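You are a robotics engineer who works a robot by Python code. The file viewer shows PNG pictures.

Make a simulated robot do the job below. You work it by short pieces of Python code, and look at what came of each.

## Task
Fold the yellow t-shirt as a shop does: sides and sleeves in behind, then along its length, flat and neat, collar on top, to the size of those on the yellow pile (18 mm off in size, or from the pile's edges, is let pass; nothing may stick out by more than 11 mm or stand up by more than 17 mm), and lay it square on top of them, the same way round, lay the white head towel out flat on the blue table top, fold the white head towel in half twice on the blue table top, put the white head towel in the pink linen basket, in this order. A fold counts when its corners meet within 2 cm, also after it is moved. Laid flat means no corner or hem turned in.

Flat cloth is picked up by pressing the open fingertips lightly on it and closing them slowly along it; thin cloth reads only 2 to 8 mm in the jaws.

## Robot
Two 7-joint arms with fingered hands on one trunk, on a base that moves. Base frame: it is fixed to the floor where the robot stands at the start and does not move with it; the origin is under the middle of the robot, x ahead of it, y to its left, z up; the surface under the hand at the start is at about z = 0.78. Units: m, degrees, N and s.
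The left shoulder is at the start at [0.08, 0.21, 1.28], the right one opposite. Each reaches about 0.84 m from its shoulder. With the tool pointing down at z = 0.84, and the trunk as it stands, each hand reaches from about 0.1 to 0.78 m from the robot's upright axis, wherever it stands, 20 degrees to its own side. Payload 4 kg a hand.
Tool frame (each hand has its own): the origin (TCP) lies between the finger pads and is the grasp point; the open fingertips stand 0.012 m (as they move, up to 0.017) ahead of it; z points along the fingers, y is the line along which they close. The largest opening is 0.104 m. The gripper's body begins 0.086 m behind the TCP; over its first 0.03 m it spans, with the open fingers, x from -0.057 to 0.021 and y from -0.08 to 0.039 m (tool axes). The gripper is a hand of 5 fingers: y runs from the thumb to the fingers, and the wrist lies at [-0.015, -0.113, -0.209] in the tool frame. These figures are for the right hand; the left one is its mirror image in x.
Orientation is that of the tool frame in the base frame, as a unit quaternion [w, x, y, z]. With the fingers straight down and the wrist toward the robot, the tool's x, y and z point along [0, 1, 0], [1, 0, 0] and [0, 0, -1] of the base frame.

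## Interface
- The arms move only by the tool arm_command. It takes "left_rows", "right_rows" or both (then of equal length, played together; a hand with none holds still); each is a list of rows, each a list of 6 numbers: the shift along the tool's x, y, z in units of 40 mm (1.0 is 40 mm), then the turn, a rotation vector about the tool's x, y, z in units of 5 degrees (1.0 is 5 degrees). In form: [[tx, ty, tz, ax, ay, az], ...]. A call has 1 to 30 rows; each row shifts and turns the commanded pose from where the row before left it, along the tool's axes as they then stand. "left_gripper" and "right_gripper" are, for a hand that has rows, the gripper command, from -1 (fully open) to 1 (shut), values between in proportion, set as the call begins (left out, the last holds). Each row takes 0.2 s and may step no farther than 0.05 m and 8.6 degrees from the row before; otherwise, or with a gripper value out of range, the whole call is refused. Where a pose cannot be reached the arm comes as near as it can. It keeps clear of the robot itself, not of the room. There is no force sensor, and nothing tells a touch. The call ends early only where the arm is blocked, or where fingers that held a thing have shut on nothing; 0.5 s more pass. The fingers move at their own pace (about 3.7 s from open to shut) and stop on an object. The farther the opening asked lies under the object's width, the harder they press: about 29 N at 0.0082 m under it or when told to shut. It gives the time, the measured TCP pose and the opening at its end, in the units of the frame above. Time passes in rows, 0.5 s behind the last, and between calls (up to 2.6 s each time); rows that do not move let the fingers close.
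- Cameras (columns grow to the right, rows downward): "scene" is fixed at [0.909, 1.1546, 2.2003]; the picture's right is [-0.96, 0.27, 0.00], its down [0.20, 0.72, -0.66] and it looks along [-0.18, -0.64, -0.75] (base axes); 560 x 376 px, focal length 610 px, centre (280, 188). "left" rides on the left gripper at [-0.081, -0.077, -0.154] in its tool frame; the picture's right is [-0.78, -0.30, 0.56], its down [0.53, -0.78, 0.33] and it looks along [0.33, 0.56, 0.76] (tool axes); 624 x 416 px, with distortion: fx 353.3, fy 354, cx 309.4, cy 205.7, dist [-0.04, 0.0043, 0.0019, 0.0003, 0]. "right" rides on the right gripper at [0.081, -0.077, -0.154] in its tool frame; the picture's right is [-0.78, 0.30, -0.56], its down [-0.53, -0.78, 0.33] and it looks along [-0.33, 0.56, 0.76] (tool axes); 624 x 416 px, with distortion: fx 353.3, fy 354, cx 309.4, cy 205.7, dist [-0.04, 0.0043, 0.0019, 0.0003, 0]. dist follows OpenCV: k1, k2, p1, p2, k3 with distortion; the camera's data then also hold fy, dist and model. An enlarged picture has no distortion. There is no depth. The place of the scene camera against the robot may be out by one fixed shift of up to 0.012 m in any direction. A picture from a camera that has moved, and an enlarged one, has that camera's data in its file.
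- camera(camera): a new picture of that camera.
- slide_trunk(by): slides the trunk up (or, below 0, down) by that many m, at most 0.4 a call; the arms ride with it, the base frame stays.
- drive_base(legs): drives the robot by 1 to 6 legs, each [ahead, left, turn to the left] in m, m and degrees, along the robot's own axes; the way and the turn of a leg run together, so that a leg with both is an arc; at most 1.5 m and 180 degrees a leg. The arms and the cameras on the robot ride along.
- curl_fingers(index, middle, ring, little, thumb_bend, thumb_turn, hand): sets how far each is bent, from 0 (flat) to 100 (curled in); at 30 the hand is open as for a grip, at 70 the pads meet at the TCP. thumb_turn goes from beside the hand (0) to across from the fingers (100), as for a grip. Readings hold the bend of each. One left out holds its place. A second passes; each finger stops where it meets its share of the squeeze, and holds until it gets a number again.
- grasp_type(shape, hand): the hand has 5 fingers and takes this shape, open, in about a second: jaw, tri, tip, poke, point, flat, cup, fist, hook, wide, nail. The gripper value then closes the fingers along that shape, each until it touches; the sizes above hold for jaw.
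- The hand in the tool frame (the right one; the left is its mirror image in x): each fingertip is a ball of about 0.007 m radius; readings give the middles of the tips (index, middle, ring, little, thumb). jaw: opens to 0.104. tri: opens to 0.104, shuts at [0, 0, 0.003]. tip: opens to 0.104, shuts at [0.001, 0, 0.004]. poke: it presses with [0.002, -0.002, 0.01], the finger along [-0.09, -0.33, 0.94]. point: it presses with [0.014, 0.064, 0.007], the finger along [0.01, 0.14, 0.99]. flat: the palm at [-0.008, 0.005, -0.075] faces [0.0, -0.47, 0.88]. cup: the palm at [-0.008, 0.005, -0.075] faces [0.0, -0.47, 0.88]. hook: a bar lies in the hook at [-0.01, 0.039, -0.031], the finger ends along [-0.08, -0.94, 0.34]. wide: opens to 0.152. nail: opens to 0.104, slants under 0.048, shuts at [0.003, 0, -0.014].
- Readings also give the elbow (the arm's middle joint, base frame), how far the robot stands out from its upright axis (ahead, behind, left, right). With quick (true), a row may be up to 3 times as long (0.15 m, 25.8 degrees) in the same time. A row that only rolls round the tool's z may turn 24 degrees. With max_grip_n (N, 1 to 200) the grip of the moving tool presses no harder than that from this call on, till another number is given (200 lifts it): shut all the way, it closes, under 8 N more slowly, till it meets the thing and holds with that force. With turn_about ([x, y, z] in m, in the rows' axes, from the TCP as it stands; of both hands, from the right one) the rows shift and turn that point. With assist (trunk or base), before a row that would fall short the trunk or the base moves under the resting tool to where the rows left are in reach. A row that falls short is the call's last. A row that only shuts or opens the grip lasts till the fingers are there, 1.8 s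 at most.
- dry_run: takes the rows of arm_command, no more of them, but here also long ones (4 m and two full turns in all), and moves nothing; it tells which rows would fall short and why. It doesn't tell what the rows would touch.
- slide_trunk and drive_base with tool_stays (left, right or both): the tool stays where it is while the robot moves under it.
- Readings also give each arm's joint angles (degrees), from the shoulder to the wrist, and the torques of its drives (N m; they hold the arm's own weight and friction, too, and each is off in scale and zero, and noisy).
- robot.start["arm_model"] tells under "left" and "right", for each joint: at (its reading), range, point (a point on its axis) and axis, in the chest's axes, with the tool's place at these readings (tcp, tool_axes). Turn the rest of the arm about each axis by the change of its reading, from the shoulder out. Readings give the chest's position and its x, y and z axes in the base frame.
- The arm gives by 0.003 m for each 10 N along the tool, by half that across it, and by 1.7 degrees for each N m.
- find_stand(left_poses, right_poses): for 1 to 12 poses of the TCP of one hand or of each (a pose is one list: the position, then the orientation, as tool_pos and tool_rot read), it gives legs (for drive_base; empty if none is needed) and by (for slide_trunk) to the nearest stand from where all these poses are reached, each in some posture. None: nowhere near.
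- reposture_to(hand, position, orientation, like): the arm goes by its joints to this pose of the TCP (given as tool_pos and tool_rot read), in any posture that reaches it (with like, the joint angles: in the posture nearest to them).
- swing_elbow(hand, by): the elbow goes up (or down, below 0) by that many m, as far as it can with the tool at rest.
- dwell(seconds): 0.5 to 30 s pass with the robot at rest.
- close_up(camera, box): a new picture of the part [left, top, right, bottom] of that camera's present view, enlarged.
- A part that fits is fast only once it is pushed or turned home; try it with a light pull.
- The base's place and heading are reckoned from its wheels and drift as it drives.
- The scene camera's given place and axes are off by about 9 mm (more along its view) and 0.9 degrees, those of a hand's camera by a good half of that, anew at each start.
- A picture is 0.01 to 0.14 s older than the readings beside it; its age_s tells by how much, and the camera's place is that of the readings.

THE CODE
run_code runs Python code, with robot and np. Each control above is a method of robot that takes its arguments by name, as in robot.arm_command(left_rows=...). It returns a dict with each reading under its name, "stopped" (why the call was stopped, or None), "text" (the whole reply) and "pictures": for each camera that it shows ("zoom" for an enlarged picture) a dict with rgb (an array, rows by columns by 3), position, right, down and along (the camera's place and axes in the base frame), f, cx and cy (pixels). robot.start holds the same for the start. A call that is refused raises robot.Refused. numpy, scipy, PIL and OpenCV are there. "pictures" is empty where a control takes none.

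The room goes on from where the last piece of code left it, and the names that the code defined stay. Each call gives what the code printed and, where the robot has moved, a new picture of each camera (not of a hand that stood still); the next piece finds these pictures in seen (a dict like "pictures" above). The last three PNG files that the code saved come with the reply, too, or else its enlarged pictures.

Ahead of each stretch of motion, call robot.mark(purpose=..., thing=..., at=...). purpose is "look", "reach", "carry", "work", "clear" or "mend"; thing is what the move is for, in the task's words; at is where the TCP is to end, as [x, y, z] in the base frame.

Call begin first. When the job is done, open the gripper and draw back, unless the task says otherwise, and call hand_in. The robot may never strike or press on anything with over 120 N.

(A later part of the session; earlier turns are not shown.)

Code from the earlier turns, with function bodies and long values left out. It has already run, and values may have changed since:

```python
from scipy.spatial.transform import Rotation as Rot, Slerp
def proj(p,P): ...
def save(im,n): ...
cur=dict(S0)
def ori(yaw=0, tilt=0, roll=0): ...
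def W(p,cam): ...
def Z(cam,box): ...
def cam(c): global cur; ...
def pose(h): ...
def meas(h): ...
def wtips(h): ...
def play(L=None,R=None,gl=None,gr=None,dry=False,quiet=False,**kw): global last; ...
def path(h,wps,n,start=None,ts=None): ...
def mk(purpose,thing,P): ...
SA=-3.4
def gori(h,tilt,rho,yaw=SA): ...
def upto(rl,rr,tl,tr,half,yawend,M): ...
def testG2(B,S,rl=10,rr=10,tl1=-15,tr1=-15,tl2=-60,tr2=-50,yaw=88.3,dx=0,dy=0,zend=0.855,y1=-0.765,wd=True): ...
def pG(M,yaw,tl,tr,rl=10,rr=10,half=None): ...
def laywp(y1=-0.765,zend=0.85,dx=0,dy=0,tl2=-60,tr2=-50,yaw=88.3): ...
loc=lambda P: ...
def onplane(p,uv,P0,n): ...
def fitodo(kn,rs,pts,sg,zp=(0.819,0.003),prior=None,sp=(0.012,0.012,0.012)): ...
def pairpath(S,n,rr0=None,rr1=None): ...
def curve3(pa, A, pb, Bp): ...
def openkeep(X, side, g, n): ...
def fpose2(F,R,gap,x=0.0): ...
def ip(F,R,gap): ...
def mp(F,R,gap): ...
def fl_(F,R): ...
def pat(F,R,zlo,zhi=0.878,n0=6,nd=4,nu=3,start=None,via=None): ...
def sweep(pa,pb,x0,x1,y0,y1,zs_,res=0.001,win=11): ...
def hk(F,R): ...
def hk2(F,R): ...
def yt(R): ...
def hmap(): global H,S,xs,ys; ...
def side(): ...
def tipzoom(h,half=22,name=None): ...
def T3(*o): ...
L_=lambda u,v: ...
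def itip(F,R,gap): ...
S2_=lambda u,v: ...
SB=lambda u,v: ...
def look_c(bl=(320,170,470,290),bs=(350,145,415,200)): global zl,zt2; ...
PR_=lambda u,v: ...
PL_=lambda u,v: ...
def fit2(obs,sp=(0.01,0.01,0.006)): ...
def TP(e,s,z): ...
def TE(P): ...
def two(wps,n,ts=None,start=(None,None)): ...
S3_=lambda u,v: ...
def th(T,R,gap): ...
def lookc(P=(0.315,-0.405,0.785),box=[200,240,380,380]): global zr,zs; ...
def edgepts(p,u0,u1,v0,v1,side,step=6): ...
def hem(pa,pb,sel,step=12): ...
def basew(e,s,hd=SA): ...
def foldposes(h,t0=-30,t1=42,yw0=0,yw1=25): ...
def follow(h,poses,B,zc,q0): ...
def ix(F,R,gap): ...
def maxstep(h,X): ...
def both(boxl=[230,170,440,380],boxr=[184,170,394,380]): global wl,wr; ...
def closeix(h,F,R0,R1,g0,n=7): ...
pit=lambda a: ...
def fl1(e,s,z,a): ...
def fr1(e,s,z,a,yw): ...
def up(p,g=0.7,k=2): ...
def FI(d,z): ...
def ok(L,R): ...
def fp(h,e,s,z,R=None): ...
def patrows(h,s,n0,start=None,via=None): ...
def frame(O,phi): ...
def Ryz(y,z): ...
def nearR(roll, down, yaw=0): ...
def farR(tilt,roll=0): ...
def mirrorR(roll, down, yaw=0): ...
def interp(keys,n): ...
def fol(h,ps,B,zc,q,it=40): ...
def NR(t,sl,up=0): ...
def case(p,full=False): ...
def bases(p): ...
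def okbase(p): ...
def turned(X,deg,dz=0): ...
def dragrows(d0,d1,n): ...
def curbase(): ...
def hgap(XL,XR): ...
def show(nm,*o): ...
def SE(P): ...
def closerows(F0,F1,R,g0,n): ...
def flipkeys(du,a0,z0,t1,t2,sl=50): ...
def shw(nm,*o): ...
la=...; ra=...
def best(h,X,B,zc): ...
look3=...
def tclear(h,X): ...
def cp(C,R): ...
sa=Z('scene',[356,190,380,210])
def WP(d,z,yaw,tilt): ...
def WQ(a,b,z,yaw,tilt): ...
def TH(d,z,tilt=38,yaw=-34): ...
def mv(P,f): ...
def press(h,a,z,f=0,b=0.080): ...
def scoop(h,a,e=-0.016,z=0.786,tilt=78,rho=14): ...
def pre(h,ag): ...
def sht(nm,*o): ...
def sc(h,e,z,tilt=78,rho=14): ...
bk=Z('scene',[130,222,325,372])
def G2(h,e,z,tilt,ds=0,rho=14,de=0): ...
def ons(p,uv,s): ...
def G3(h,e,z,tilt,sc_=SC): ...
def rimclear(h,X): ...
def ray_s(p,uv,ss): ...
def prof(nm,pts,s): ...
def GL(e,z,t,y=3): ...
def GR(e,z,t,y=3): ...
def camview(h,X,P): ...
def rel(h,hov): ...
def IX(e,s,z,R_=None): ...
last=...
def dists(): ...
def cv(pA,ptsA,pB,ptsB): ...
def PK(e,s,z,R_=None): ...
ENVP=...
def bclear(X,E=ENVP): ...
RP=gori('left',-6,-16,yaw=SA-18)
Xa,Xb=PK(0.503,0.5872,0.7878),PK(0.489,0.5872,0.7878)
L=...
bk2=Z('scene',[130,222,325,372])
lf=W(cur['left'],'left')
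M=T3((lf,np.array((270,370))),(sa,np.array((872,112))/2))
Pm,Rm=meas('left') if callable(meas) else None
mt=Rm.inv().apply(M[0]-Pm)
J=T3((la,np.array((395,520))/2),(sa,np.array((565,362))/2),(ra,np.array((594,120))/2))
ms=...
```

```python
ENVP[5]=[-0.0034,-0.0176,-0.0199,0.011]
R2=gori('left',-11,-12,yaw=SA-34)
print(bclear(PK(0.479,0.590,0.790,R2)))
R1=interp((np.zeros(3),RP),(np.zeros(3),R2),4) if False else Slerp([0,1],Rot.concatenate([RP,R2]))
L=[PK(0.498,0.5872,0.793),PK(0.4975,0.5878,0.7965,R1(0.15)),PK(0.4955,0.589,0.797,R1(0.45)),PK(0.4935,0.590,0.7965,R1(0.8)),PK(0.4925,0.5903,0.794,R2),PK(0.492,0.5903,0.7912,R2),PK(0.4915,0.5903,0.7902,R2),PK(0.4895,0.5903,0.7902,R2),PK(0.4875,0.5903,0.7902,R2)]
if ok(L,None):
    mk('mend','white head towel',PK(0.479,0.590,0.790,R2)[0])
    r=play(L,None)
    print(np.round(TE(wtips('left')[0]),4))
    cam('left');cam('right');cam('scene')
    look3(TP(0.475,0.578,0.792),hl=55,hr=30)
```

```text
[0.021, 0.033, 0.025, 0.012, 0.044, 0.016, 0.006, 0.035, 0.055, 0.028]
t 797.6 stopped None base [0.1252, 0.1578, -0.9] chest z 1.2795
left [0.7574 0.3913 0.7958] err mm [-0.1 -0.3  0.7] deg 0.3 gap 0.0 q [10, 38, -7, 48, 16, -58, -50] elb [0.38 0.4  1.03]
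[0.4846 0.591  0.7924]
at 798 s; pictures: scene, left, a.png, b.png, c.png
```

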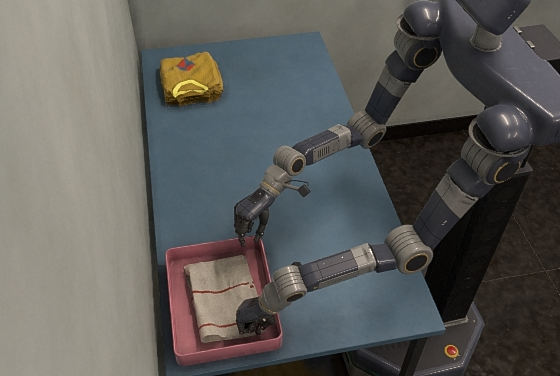

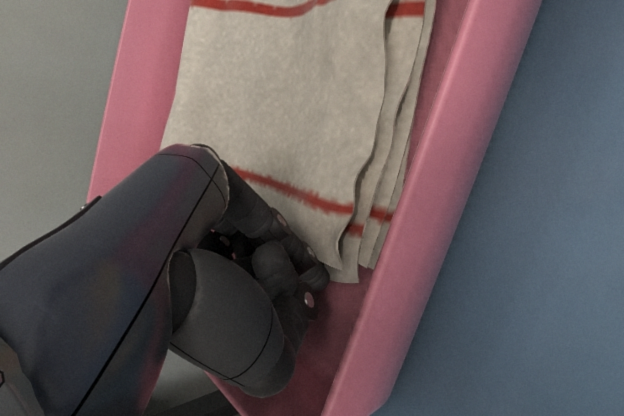

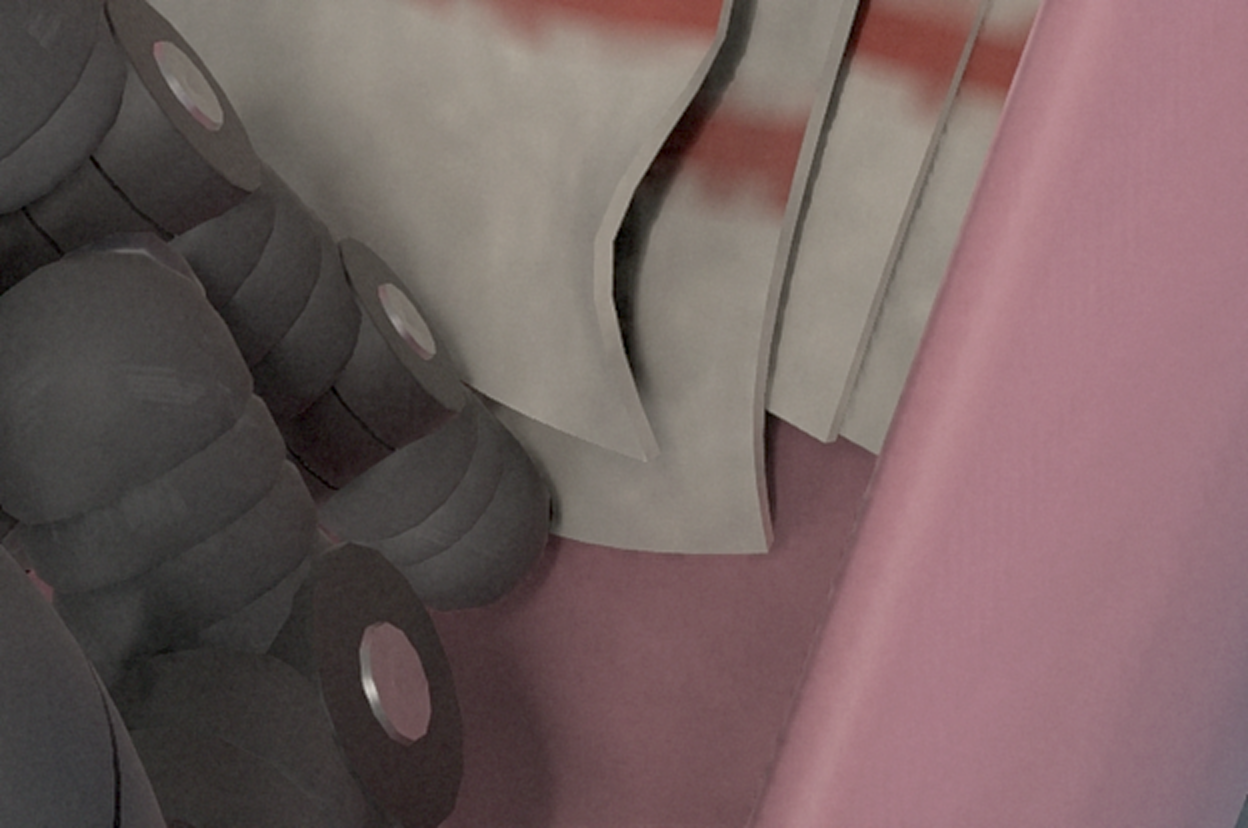

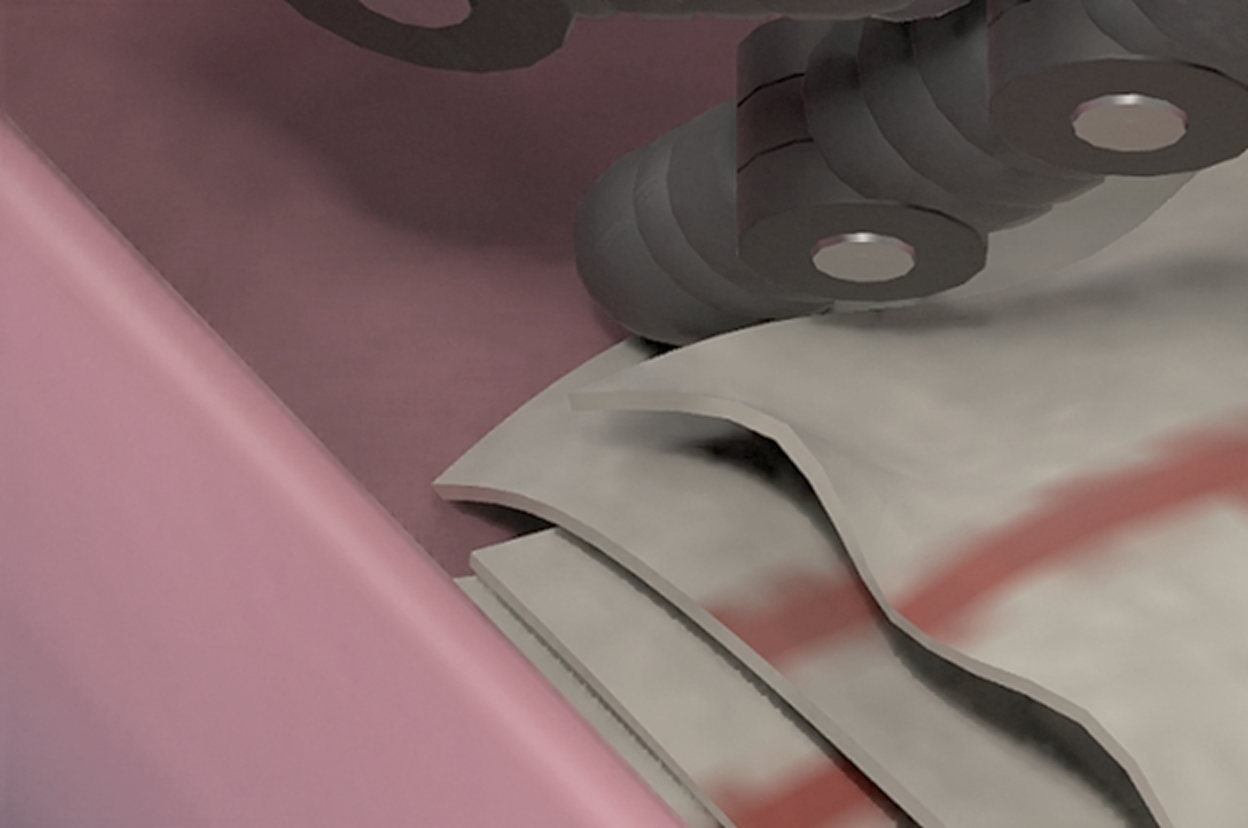

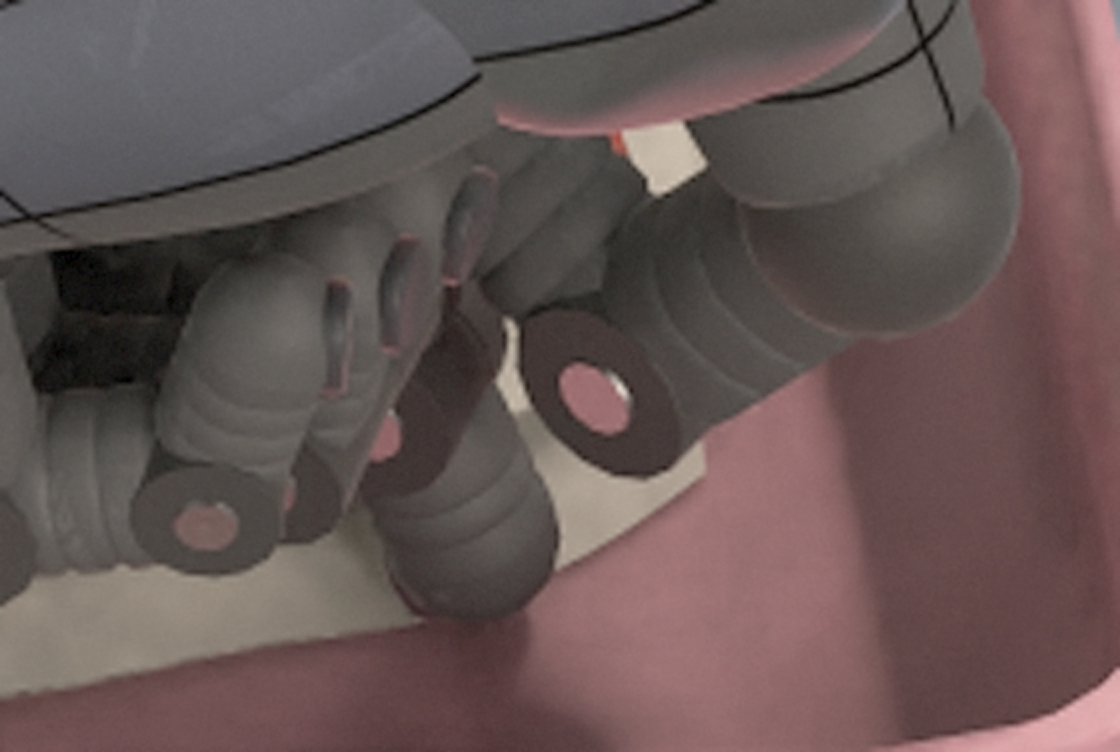

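```python
a=sht('RO',(la,(652,459)),(ra,(571,401)))
b=sht('RI',(la,(769,551)),(ra,(435,488)),(sa,(706,477)))
c=sht('LT',(la,(834,441)),(ra,(472,559)))
print(np.round(last['left_fingertips'],4)[0], last.get('left_bend',None), [k for k in last if 'left' in k])
```

```text
RO [0.4703 0.5784 0.7957] [0.4 0.4]
RI [0.4648 0.5835 0.7858] [0.4 0.7 0.3]
LT [0.4609 0.5727 0.7907] [0.6 0.6]
[-0.0021 -0.0009  0.0033] [71.0, 93.0, 95.0, 96.0, 100.0, 100.0] ['left_tool_pos', 'left_tool_rot', 'left_finger_gap', 'left_shape', 'left_bend', 'left_fingertips', 'left_joint angles', 'left_joint torques', 'left_elbow', "left joints allow a turn about the tool's z of", 'trunk travel left (down, up)']
at 798 s; pictures: none, as the robot has not moved
```

```python
R3=gori('left',-8,0,yaw=SA-6)
L=path('left',[PK(0.488,0.5905,0.803,R2),PK(0.495,0.58,0.825,gori('left',-10,-8,yaw=SA-24)),PK(0.503,0.552,0.835,R3)],7)
print([min(bclear(X)) for X in L],hgap(L[-1],pose('right')))
if ok(L,None):
    mk('mend','white head towel',L[-1][0])
    r=play(L,None)
    r=robot.curl_fingers(index=42,hand='left'); last=r
    print(np.round(last['left_fingertips'],4),last['left_bend'])
    cam('left');cam('right');cam('scene')
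    look3(TP(0.47,0.578,0.795),hl=45,hr=30)
```

```text
[0.019, 0.025, 0.032, 0.036, 0.039, 0.042, 0.044] 0.0809588168358974
t 799.4 stopped None base [0.1252, 0.1578, -0.9] chest z 1.2795
left [0.7697 0.3533 0.8392] err mm [-0.4  0.4 -0.4] deg 0.3 gap 0.0 q [4, 39, -2, 53, 7, -64, -12] elb [0.38 0.38 1.03]
[[-0.0023  0.0045  0.003 ]
 [ 0.008  -0.0041 -0.0472]
 [ 0.0246 -0.007  -0.0549]
 [ 0.0375 -0.0074 -0.0607]
 [-0.0065 -0.0045 -0.0412]] [68.0, 93.0, 95.0, 96.0, 100.0, 100.0]
at 801 s; pictures: scene, left, a.png, b.png, c.png
```

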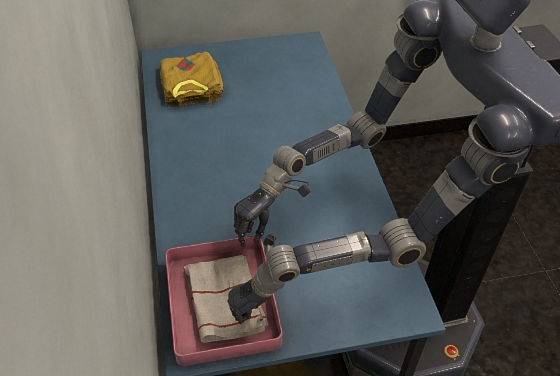

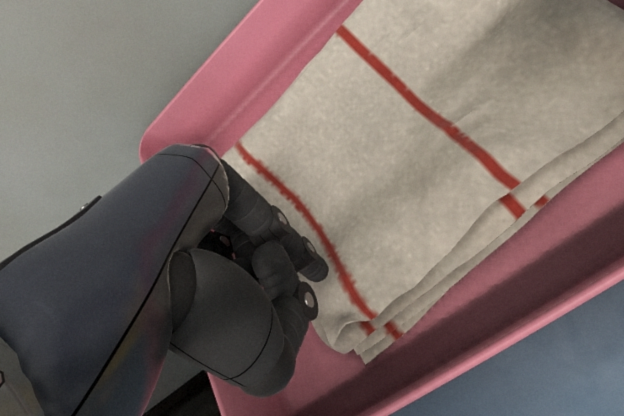

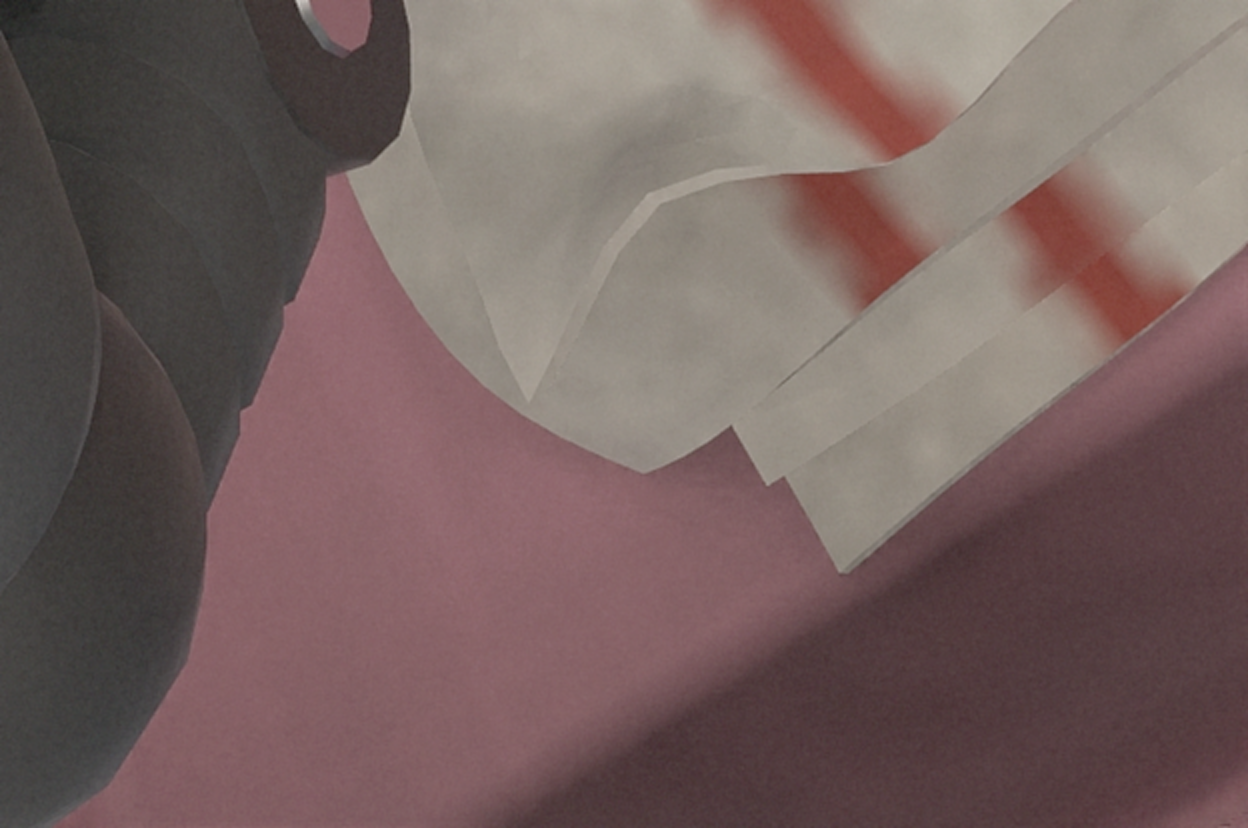

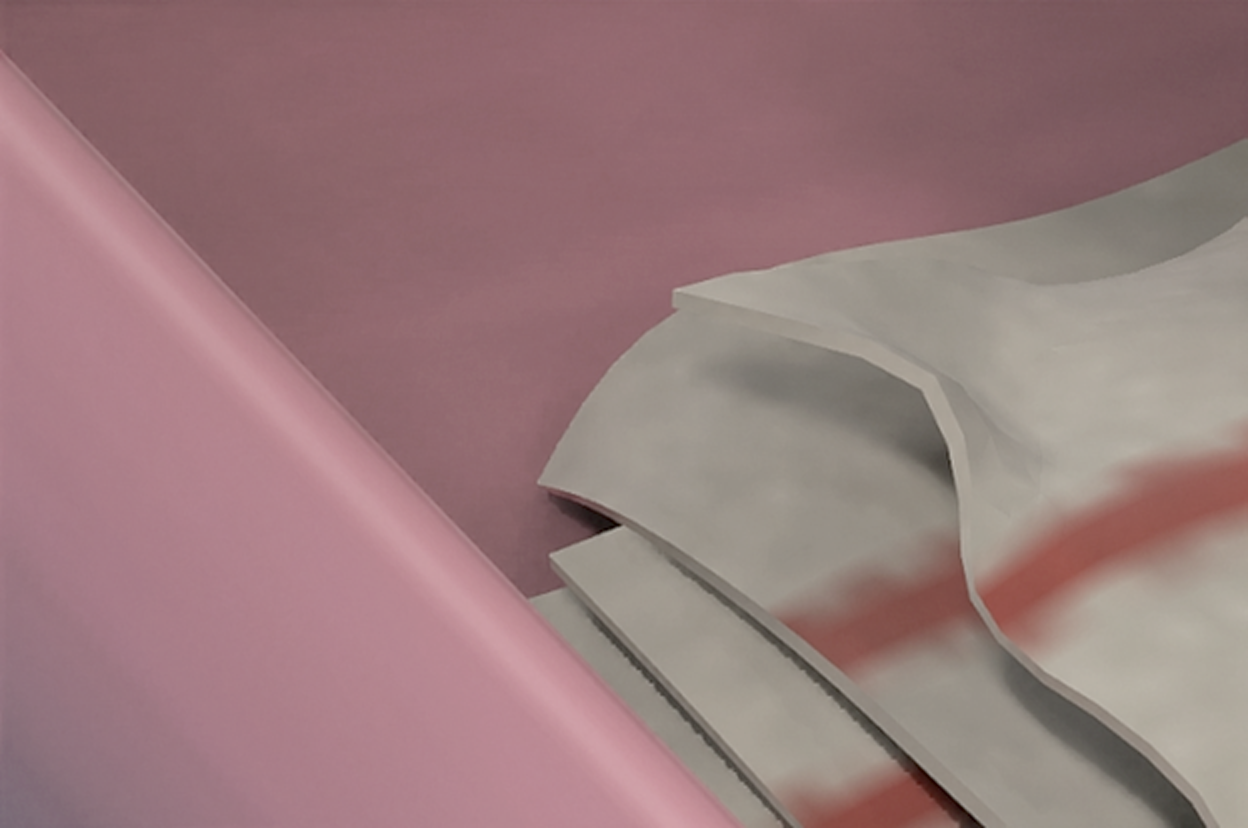

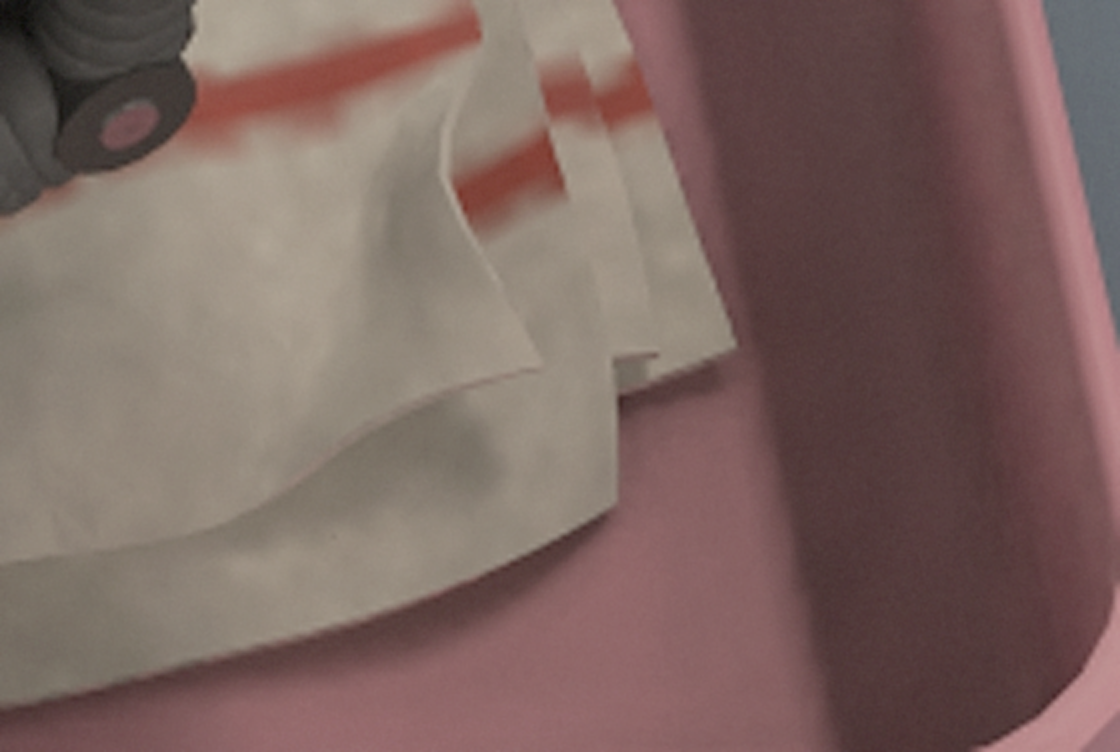

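```python
a=sht('RO',(la,(529,400)),(ra,(674,297)),(sa,(542,366)))
b=sht('RI',(la,(645,472)),(ra,(540,485)),(sa,(615,505)))
c=sht('LT',(la,(768,485)),(ra,(551,557)),(sa,(657,354)))
d=sht('LB',(la,(845,572)),(sa,(737,346)))
dists()
print(r['text'][:1500])
r2=robot.camera(camera='left'); print([k for k in r2 if k!='pictures'], r2.get('left_bend'), r2.get('left_fingertips'))
```

```text
RO [0.4725 0.5793 0.8046] [0.2 0.3 0.3]
RI [0.4672 0.5831 0.7867] [0.1 0.4 0.3]
LT [0.4617 0.5729 0.7919] [0.1 0.4 0.3]
LB [0.4546 0.5722 0.7894] [0.1 0.1]
[[ 0.  19.1 17.9 24.6]
 [19.1  0.  12.7 16.9]
 [17.9 12.7  0.   7.5]
 [24.6 16.9  7.5  0. ]]
[[ 0.   6.5 12.6 19.3]
 [ 6.5  0.  11.6 16.7]
 [12.6 11.6  0.   7.1]
 [19.3 16.7  7.1  0. ]]
time: 800.7
left_tool_pos: [0.7651, 0.3583, 0.8392]
left_tool_rot: [-0.055, 0.761, 0.645, -0.046]
left_finger_gap: 0.0311
left_shape: fingers
left_bend: [68.0, 93.0, 95.0, 96.0, 100.0, 100.0]
left_fingertips: [[-0.0023, 0.0045, 0.003], [0.008, -0.0041, -0.0472], [0.0246, -0.007, -0.0549], [0.0375, -0.0074, -0.0607], [-0.0065, -0.0045, -0.0412]]
left_joint angles: [4.2, 39.2, -2.0, 52.7, 7.2, -63.5, -12.5]
left_joint torques: [-0.11, 13.73, -0.01, 6.72, 0.07, 0.64, -0.02]
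left_elbow: [0.384, 0.378, 1.035]
right_tool_pos: [0.7233, 0.1858, 0.9052]
right_tool_rot: [-0.001, 0.538, 0.817, 0.209]
right_finger_gap: 0.0311
right_shape: tip
right_bend: [59.0, 93.0, 95.0, 96.0, 58.0, 100.0]
right_fingertips: [[0.0002, 0.0224, 0.004], [-0.0098, -0.003, -0.0474], [-0.0252, -0.0069, -0.0546], [-0.0364, -0.0076, -0.0622], [-0.0004, -0.0218, 0.003]]
right_joint angles: [0.0, 24.7, -26.2, 74.6, 23.3, -39.4, 0.6]
right_joint torques: [-1.16, 9.79, 1.7, 7.13, 0.34, 1.04, -0.01]
right_elbow: [0.313, -0.063, 1.0]
trunk travel left (down, up): [-0.654, 0.186]
robot x, y, heading: [0.1252, 0.1578, -0.9]
stands out: [0.69, 0.27, 0.28, 0.28]
chest position: [0.1309, 0.1587, 1.2795]
chest axes: [[0.9999, -0.0153, -0.0029], [0.0153, 0.9999, -0.0003], [0.0029, 0.0003, 1.0]]
['stopped', 'text', 'taken'] None None
at 801 s; pictures: none, as the robot has not moved
```

```python
cam('left'); save(up(W(cur['left'],'left'),0.6),'a.png')
cam('right'); save(up(Z('right',[60,20,300,180]),0.6),'b.png')
```

```text
at 801 s; pictures: a.png, b.png
```

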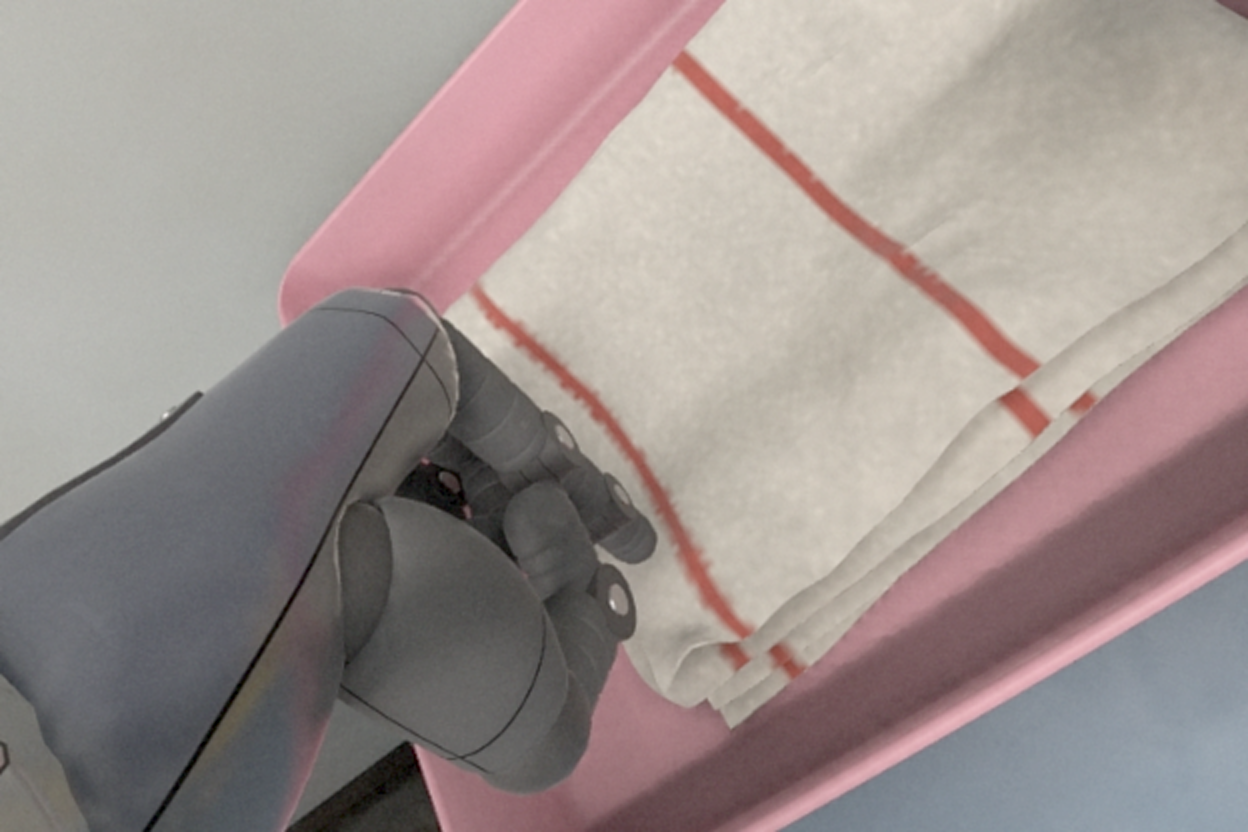

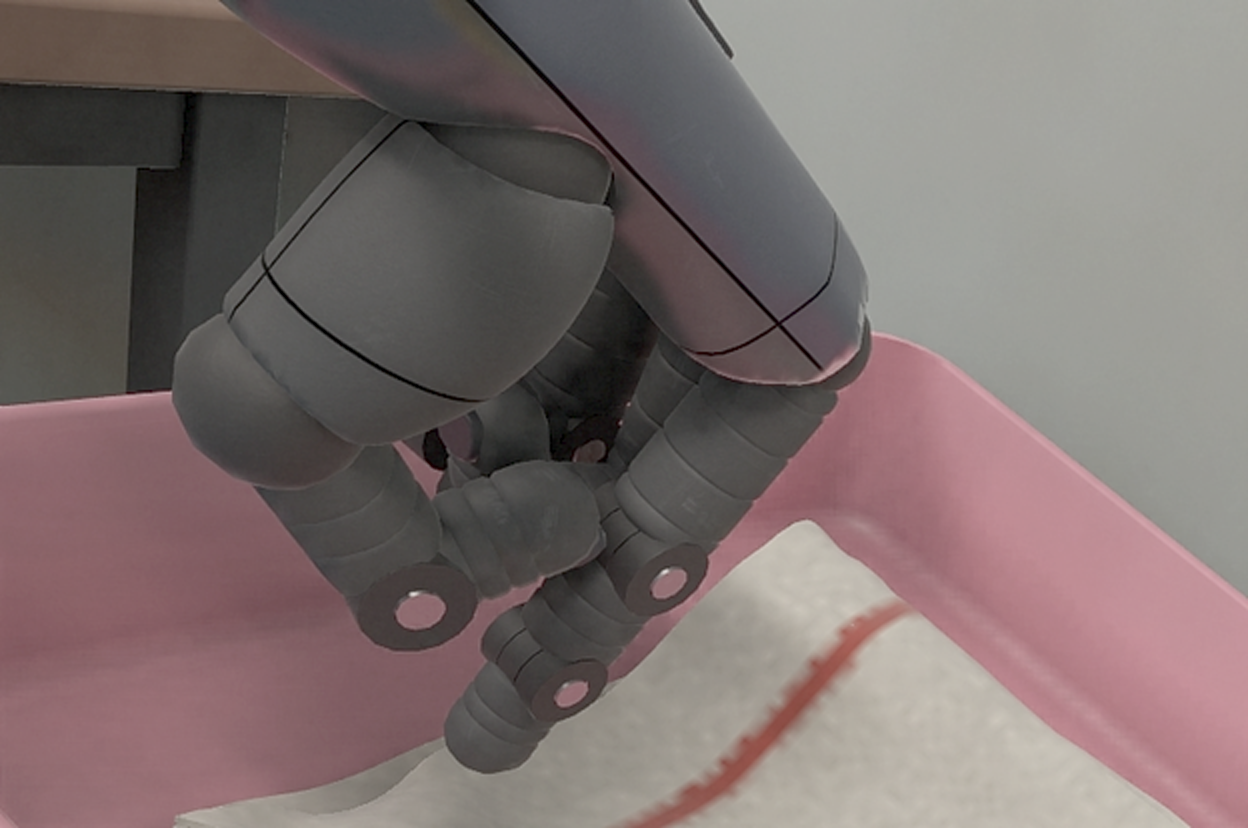

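```python
R4=ori(SA-42,14,0)
L=path('left',[(TP(0.512,0.545,0.862),R4)],7)
ms,qs=fol('left',L,curbase(),1.28,last['left_joint angles']); print([round(float(m[0])) for m in ms],hgap(L[-1],pose('right')),min(bclear(L[-1])))
if ok(L,None):
    mk('mend','white head towel',L[-1][0])
    r=play(L,None)
    r=robot.grasp_type(shape='tip',hand='left'); last=r
    print(np.round(last['left_fingertips'],4),last['left_bend'],last['left_finger_gap'])
    print([np.round(TE(p),3).tolist() for p in wtips('left')])
    cam('left');cam('right');cam('scene')
    save(up(Z('right',[0,0,240,230]),0.6),'a.png'); save(up(Z('scene',[215,275,320,345]),0.6),'b.png')
```

```text
[49, 50, 51, 50, 48, 46, 44] 0.13750381029069705 0.06
t 802.6 stopped None base [0.1252, 0.1578, -0.9] chest z 1.2795
left [0.7799 0.3445 0.8615] err mm [-0.1  0.9 -0.5] deg 0.2 gap 0.0346 q [13, 38, 2, 49, 47, -64, -72] elb [0.38 0.4  1.03]
[[-0.001   0.0539  0.0044]
 [ 0.008  -0.0041 -0.0472]
 [ 0.0246 -0.007  -0.0549]
 [ 0.0359 -0.008  -0.0612]
 [ 0.0007 -0.0571  0.0026]] [33.0, 93.0, 95.0, 96.0, 34.0, 98.0] 0.0947
[[0.551, 0.509, 0.871], [0.506, 0.562, 0.906], [0.513, 0.577, 0.913], [0.519, 0.587, 0.919], [0.472, 0.583, 0.845]]
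at 804 s; pictures: scene, left, a.png, b.png
```

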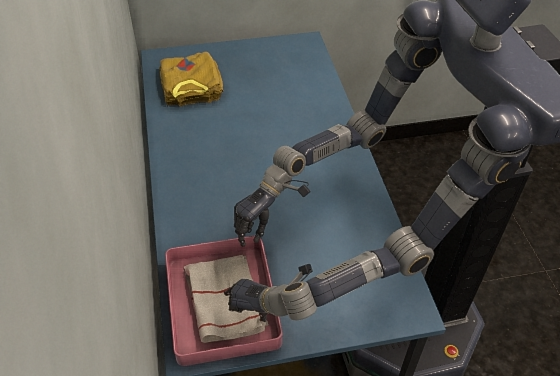

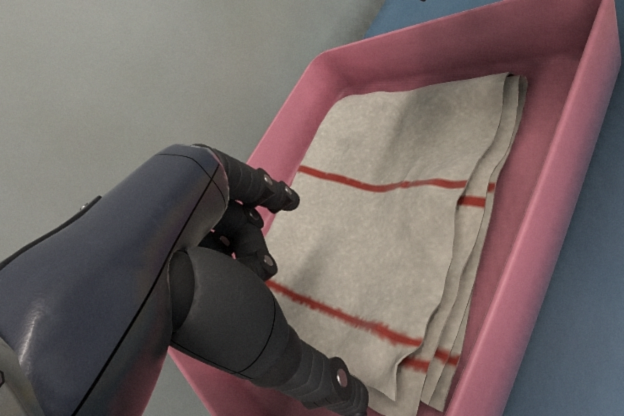

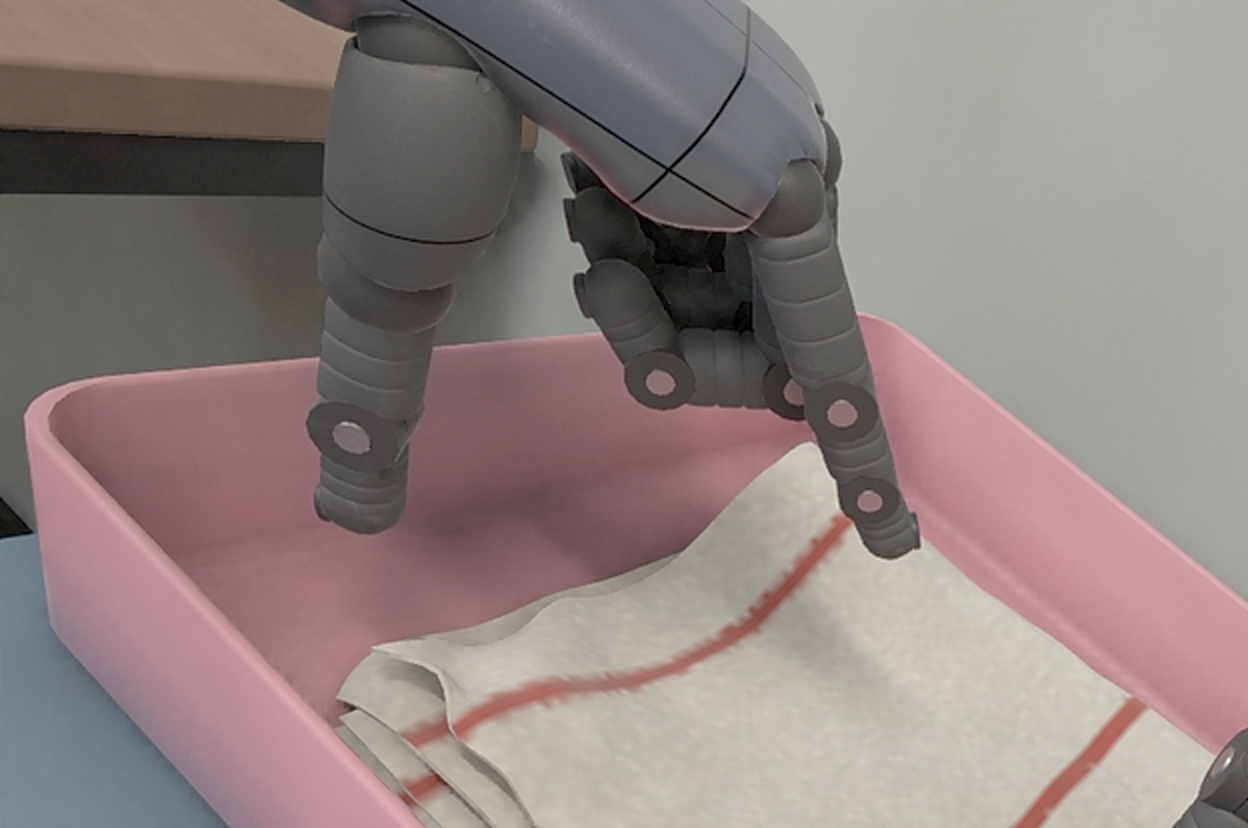

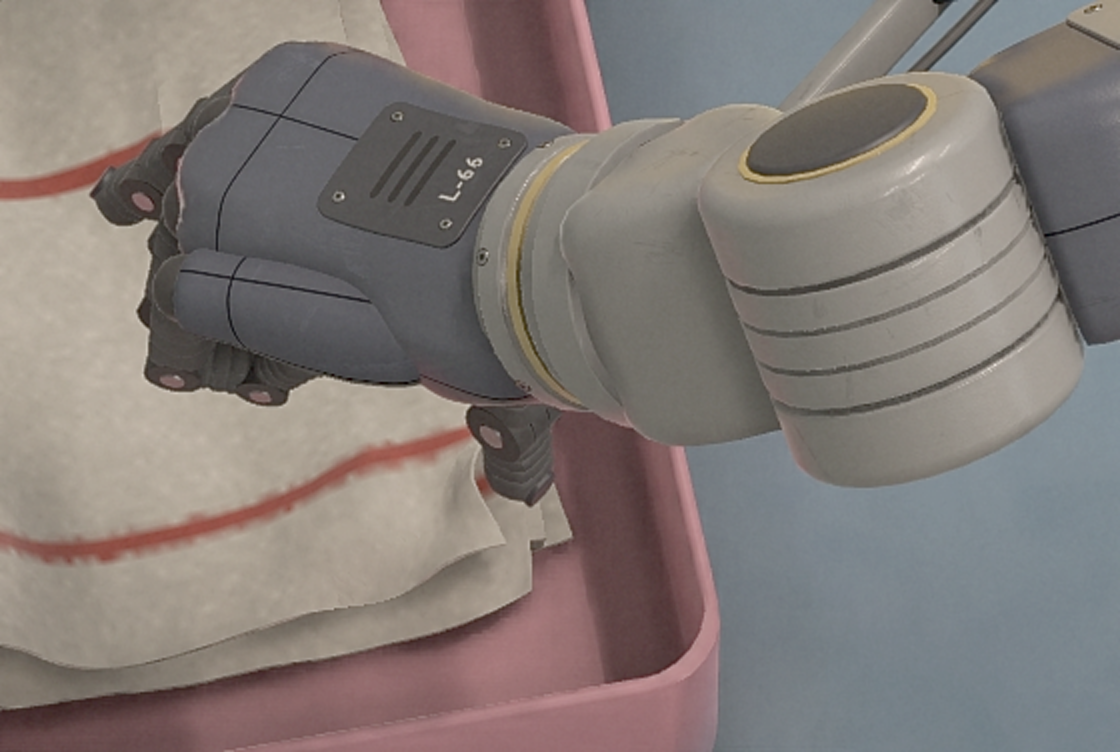

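```python
TT=np.array([0.0005,-0.060,0.002])
def TB(e,s,z,R_=None):
    R_=R4 if R_ is None else R_
    return (TP(e,s,z)-R_.apply(TT),R_)
T_=np.array([0.4725,0.5793]); dv=np.array([0.82,-0.57])
def TD(d,z): return TB(*(T_+dv*d),z)
L=path('left',[TD(-0.0125,0.825),TD(-0.011,0.8155)],5)
if ok(L,None):
    mk('mend','white head towel',TD(0.007,0.80)[0])
    r=play(L,None)
    print(np.round(last['left_fingertips'],4)[4],np.round(TE(wtips('left')[4]),4),T_+dv*-0.011)
    cam('left');cam('right');cam('scene')
    look3(TP(0.468,0.581,0.803),hl=45,hr=30)
    print(proj(ra,wtips('left')[4])*2,proj(sa,wtips('left')[4])*2)
```

```text
t 805.1 stopped None base [0.1252, 0.1578, -0.9] chest z 1.2795
left [0.7736 0.3455 0.8315] err mm [-0.5 -0.1 -0.5] deg 0.1 gap 0.0986 q [13, 37, 2, 45, 48, -61, -76] elb [0.37 0.4  1.03]
[ 0.0006 -0.0594  0.0022] [0.4634 0.5851 0.815 ] [0.46348 0.58557]
[522.711128   259.38104759] [625.49087243 344.7980423 ]
at 805 s; pictures: scene, left, a.png, b.png, c.png
```

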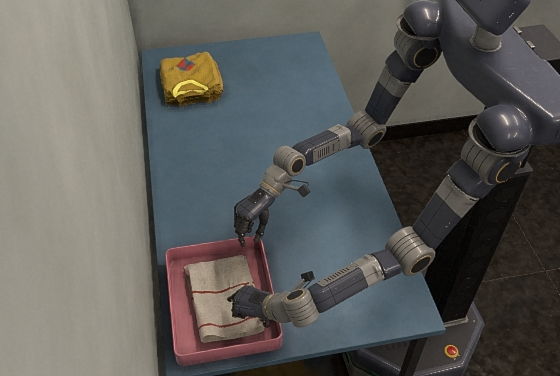

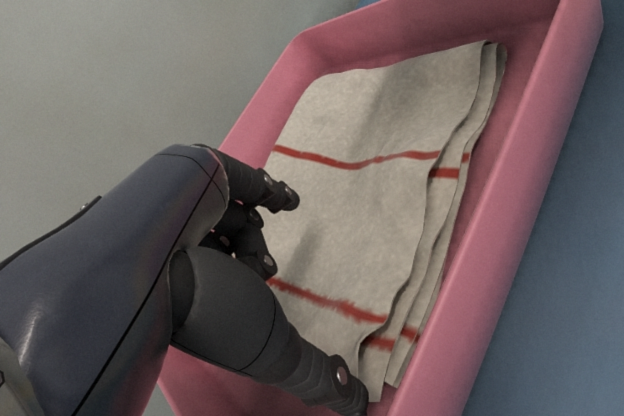

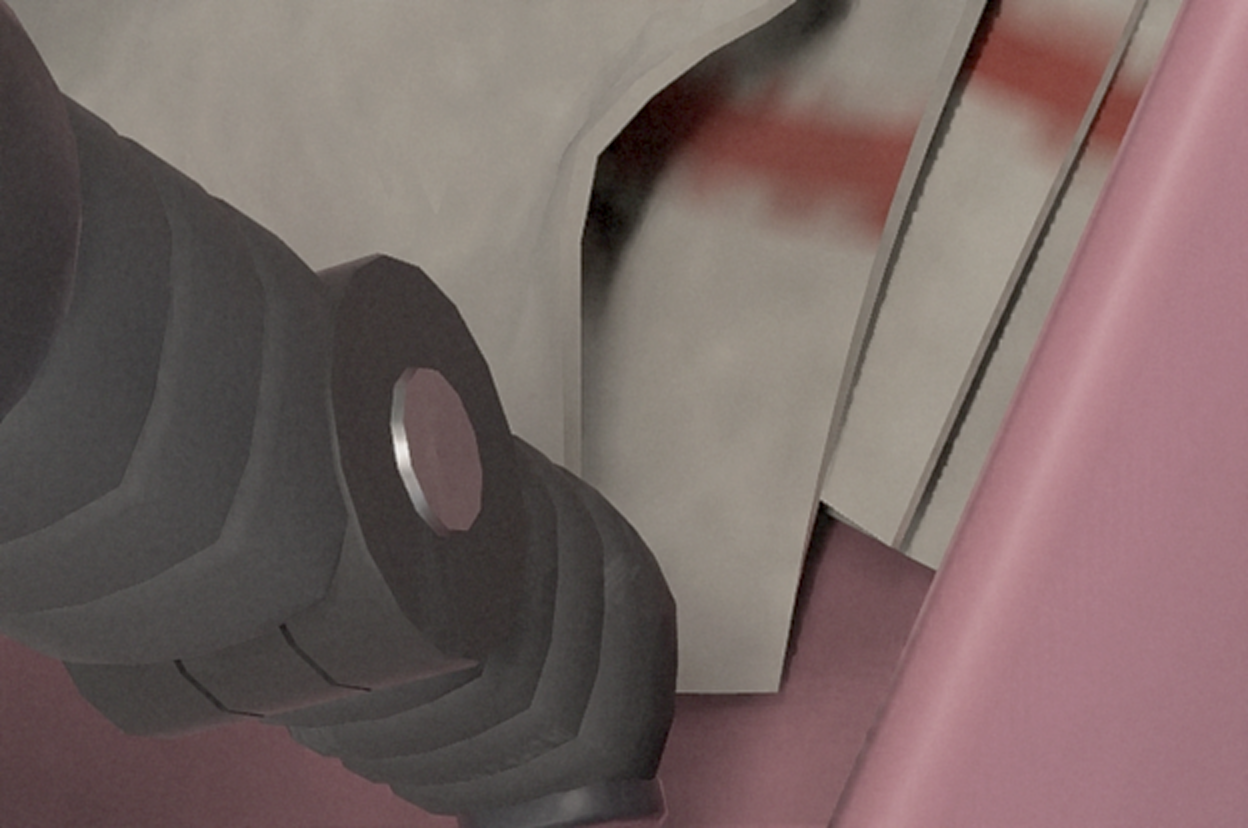

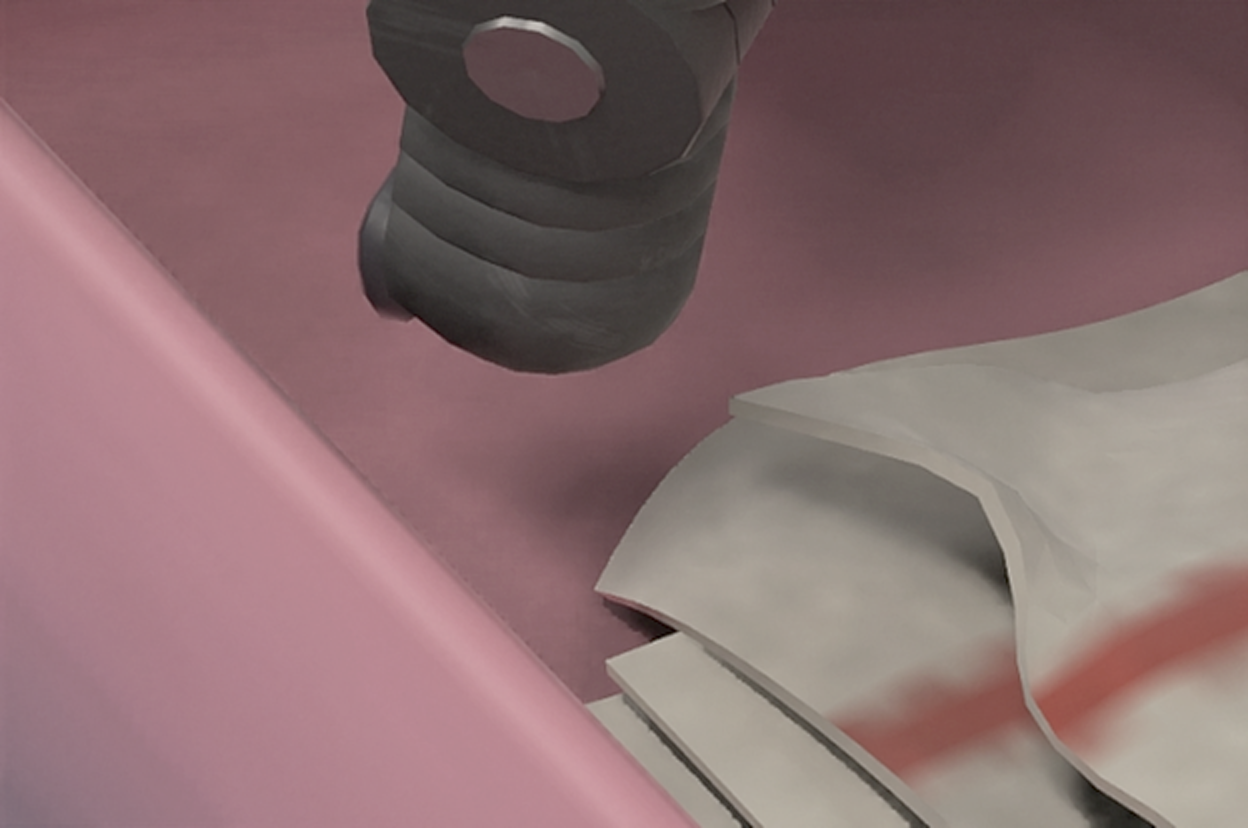

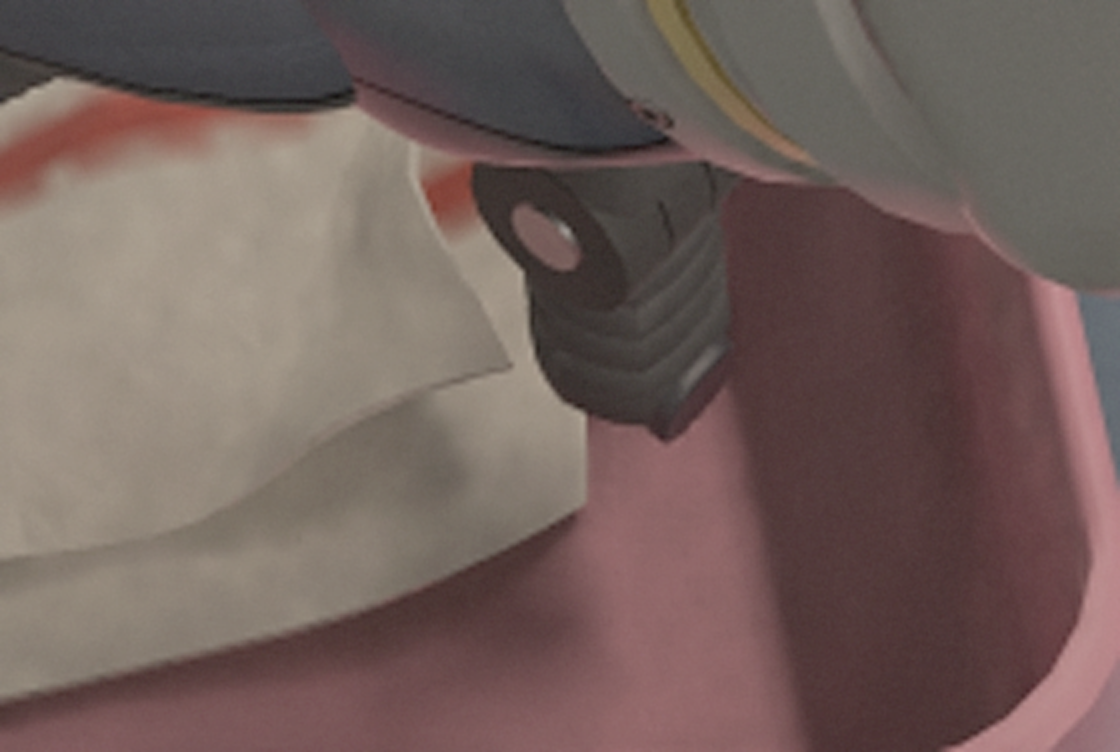

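```python
L=[TD(-0.0095,0.8125),TD(-0.0072,0.8093),TD(-0.004,0.8058),TD(-0.0005,0.8028),TD(0.003,0.8012),TD(0.006,0.8005)]
r=play(L,None)
print(np.round(TE(wtips('left')[4]),4))
cam('left');cam('right');cam('scene')
look3(TP(0.475,0.575,0.80),hl=45,hr=30)
```

```text
t 806.6 stopped None base [0.1252, 0.1578, -0.9] chest z 1.2795
left [0.7873 0.3355 0.8164] err mm [-0.2  0.4 -0.6] deg 0.2 gap 0.0986 q [12, 40, 3, 37, 50, -57, -79] elb [0.39 0.4  1.04]
[0.4778 0.5759 0.7997]
at 807 s; pictures: scene, left, a.png, b.png, c.png
```

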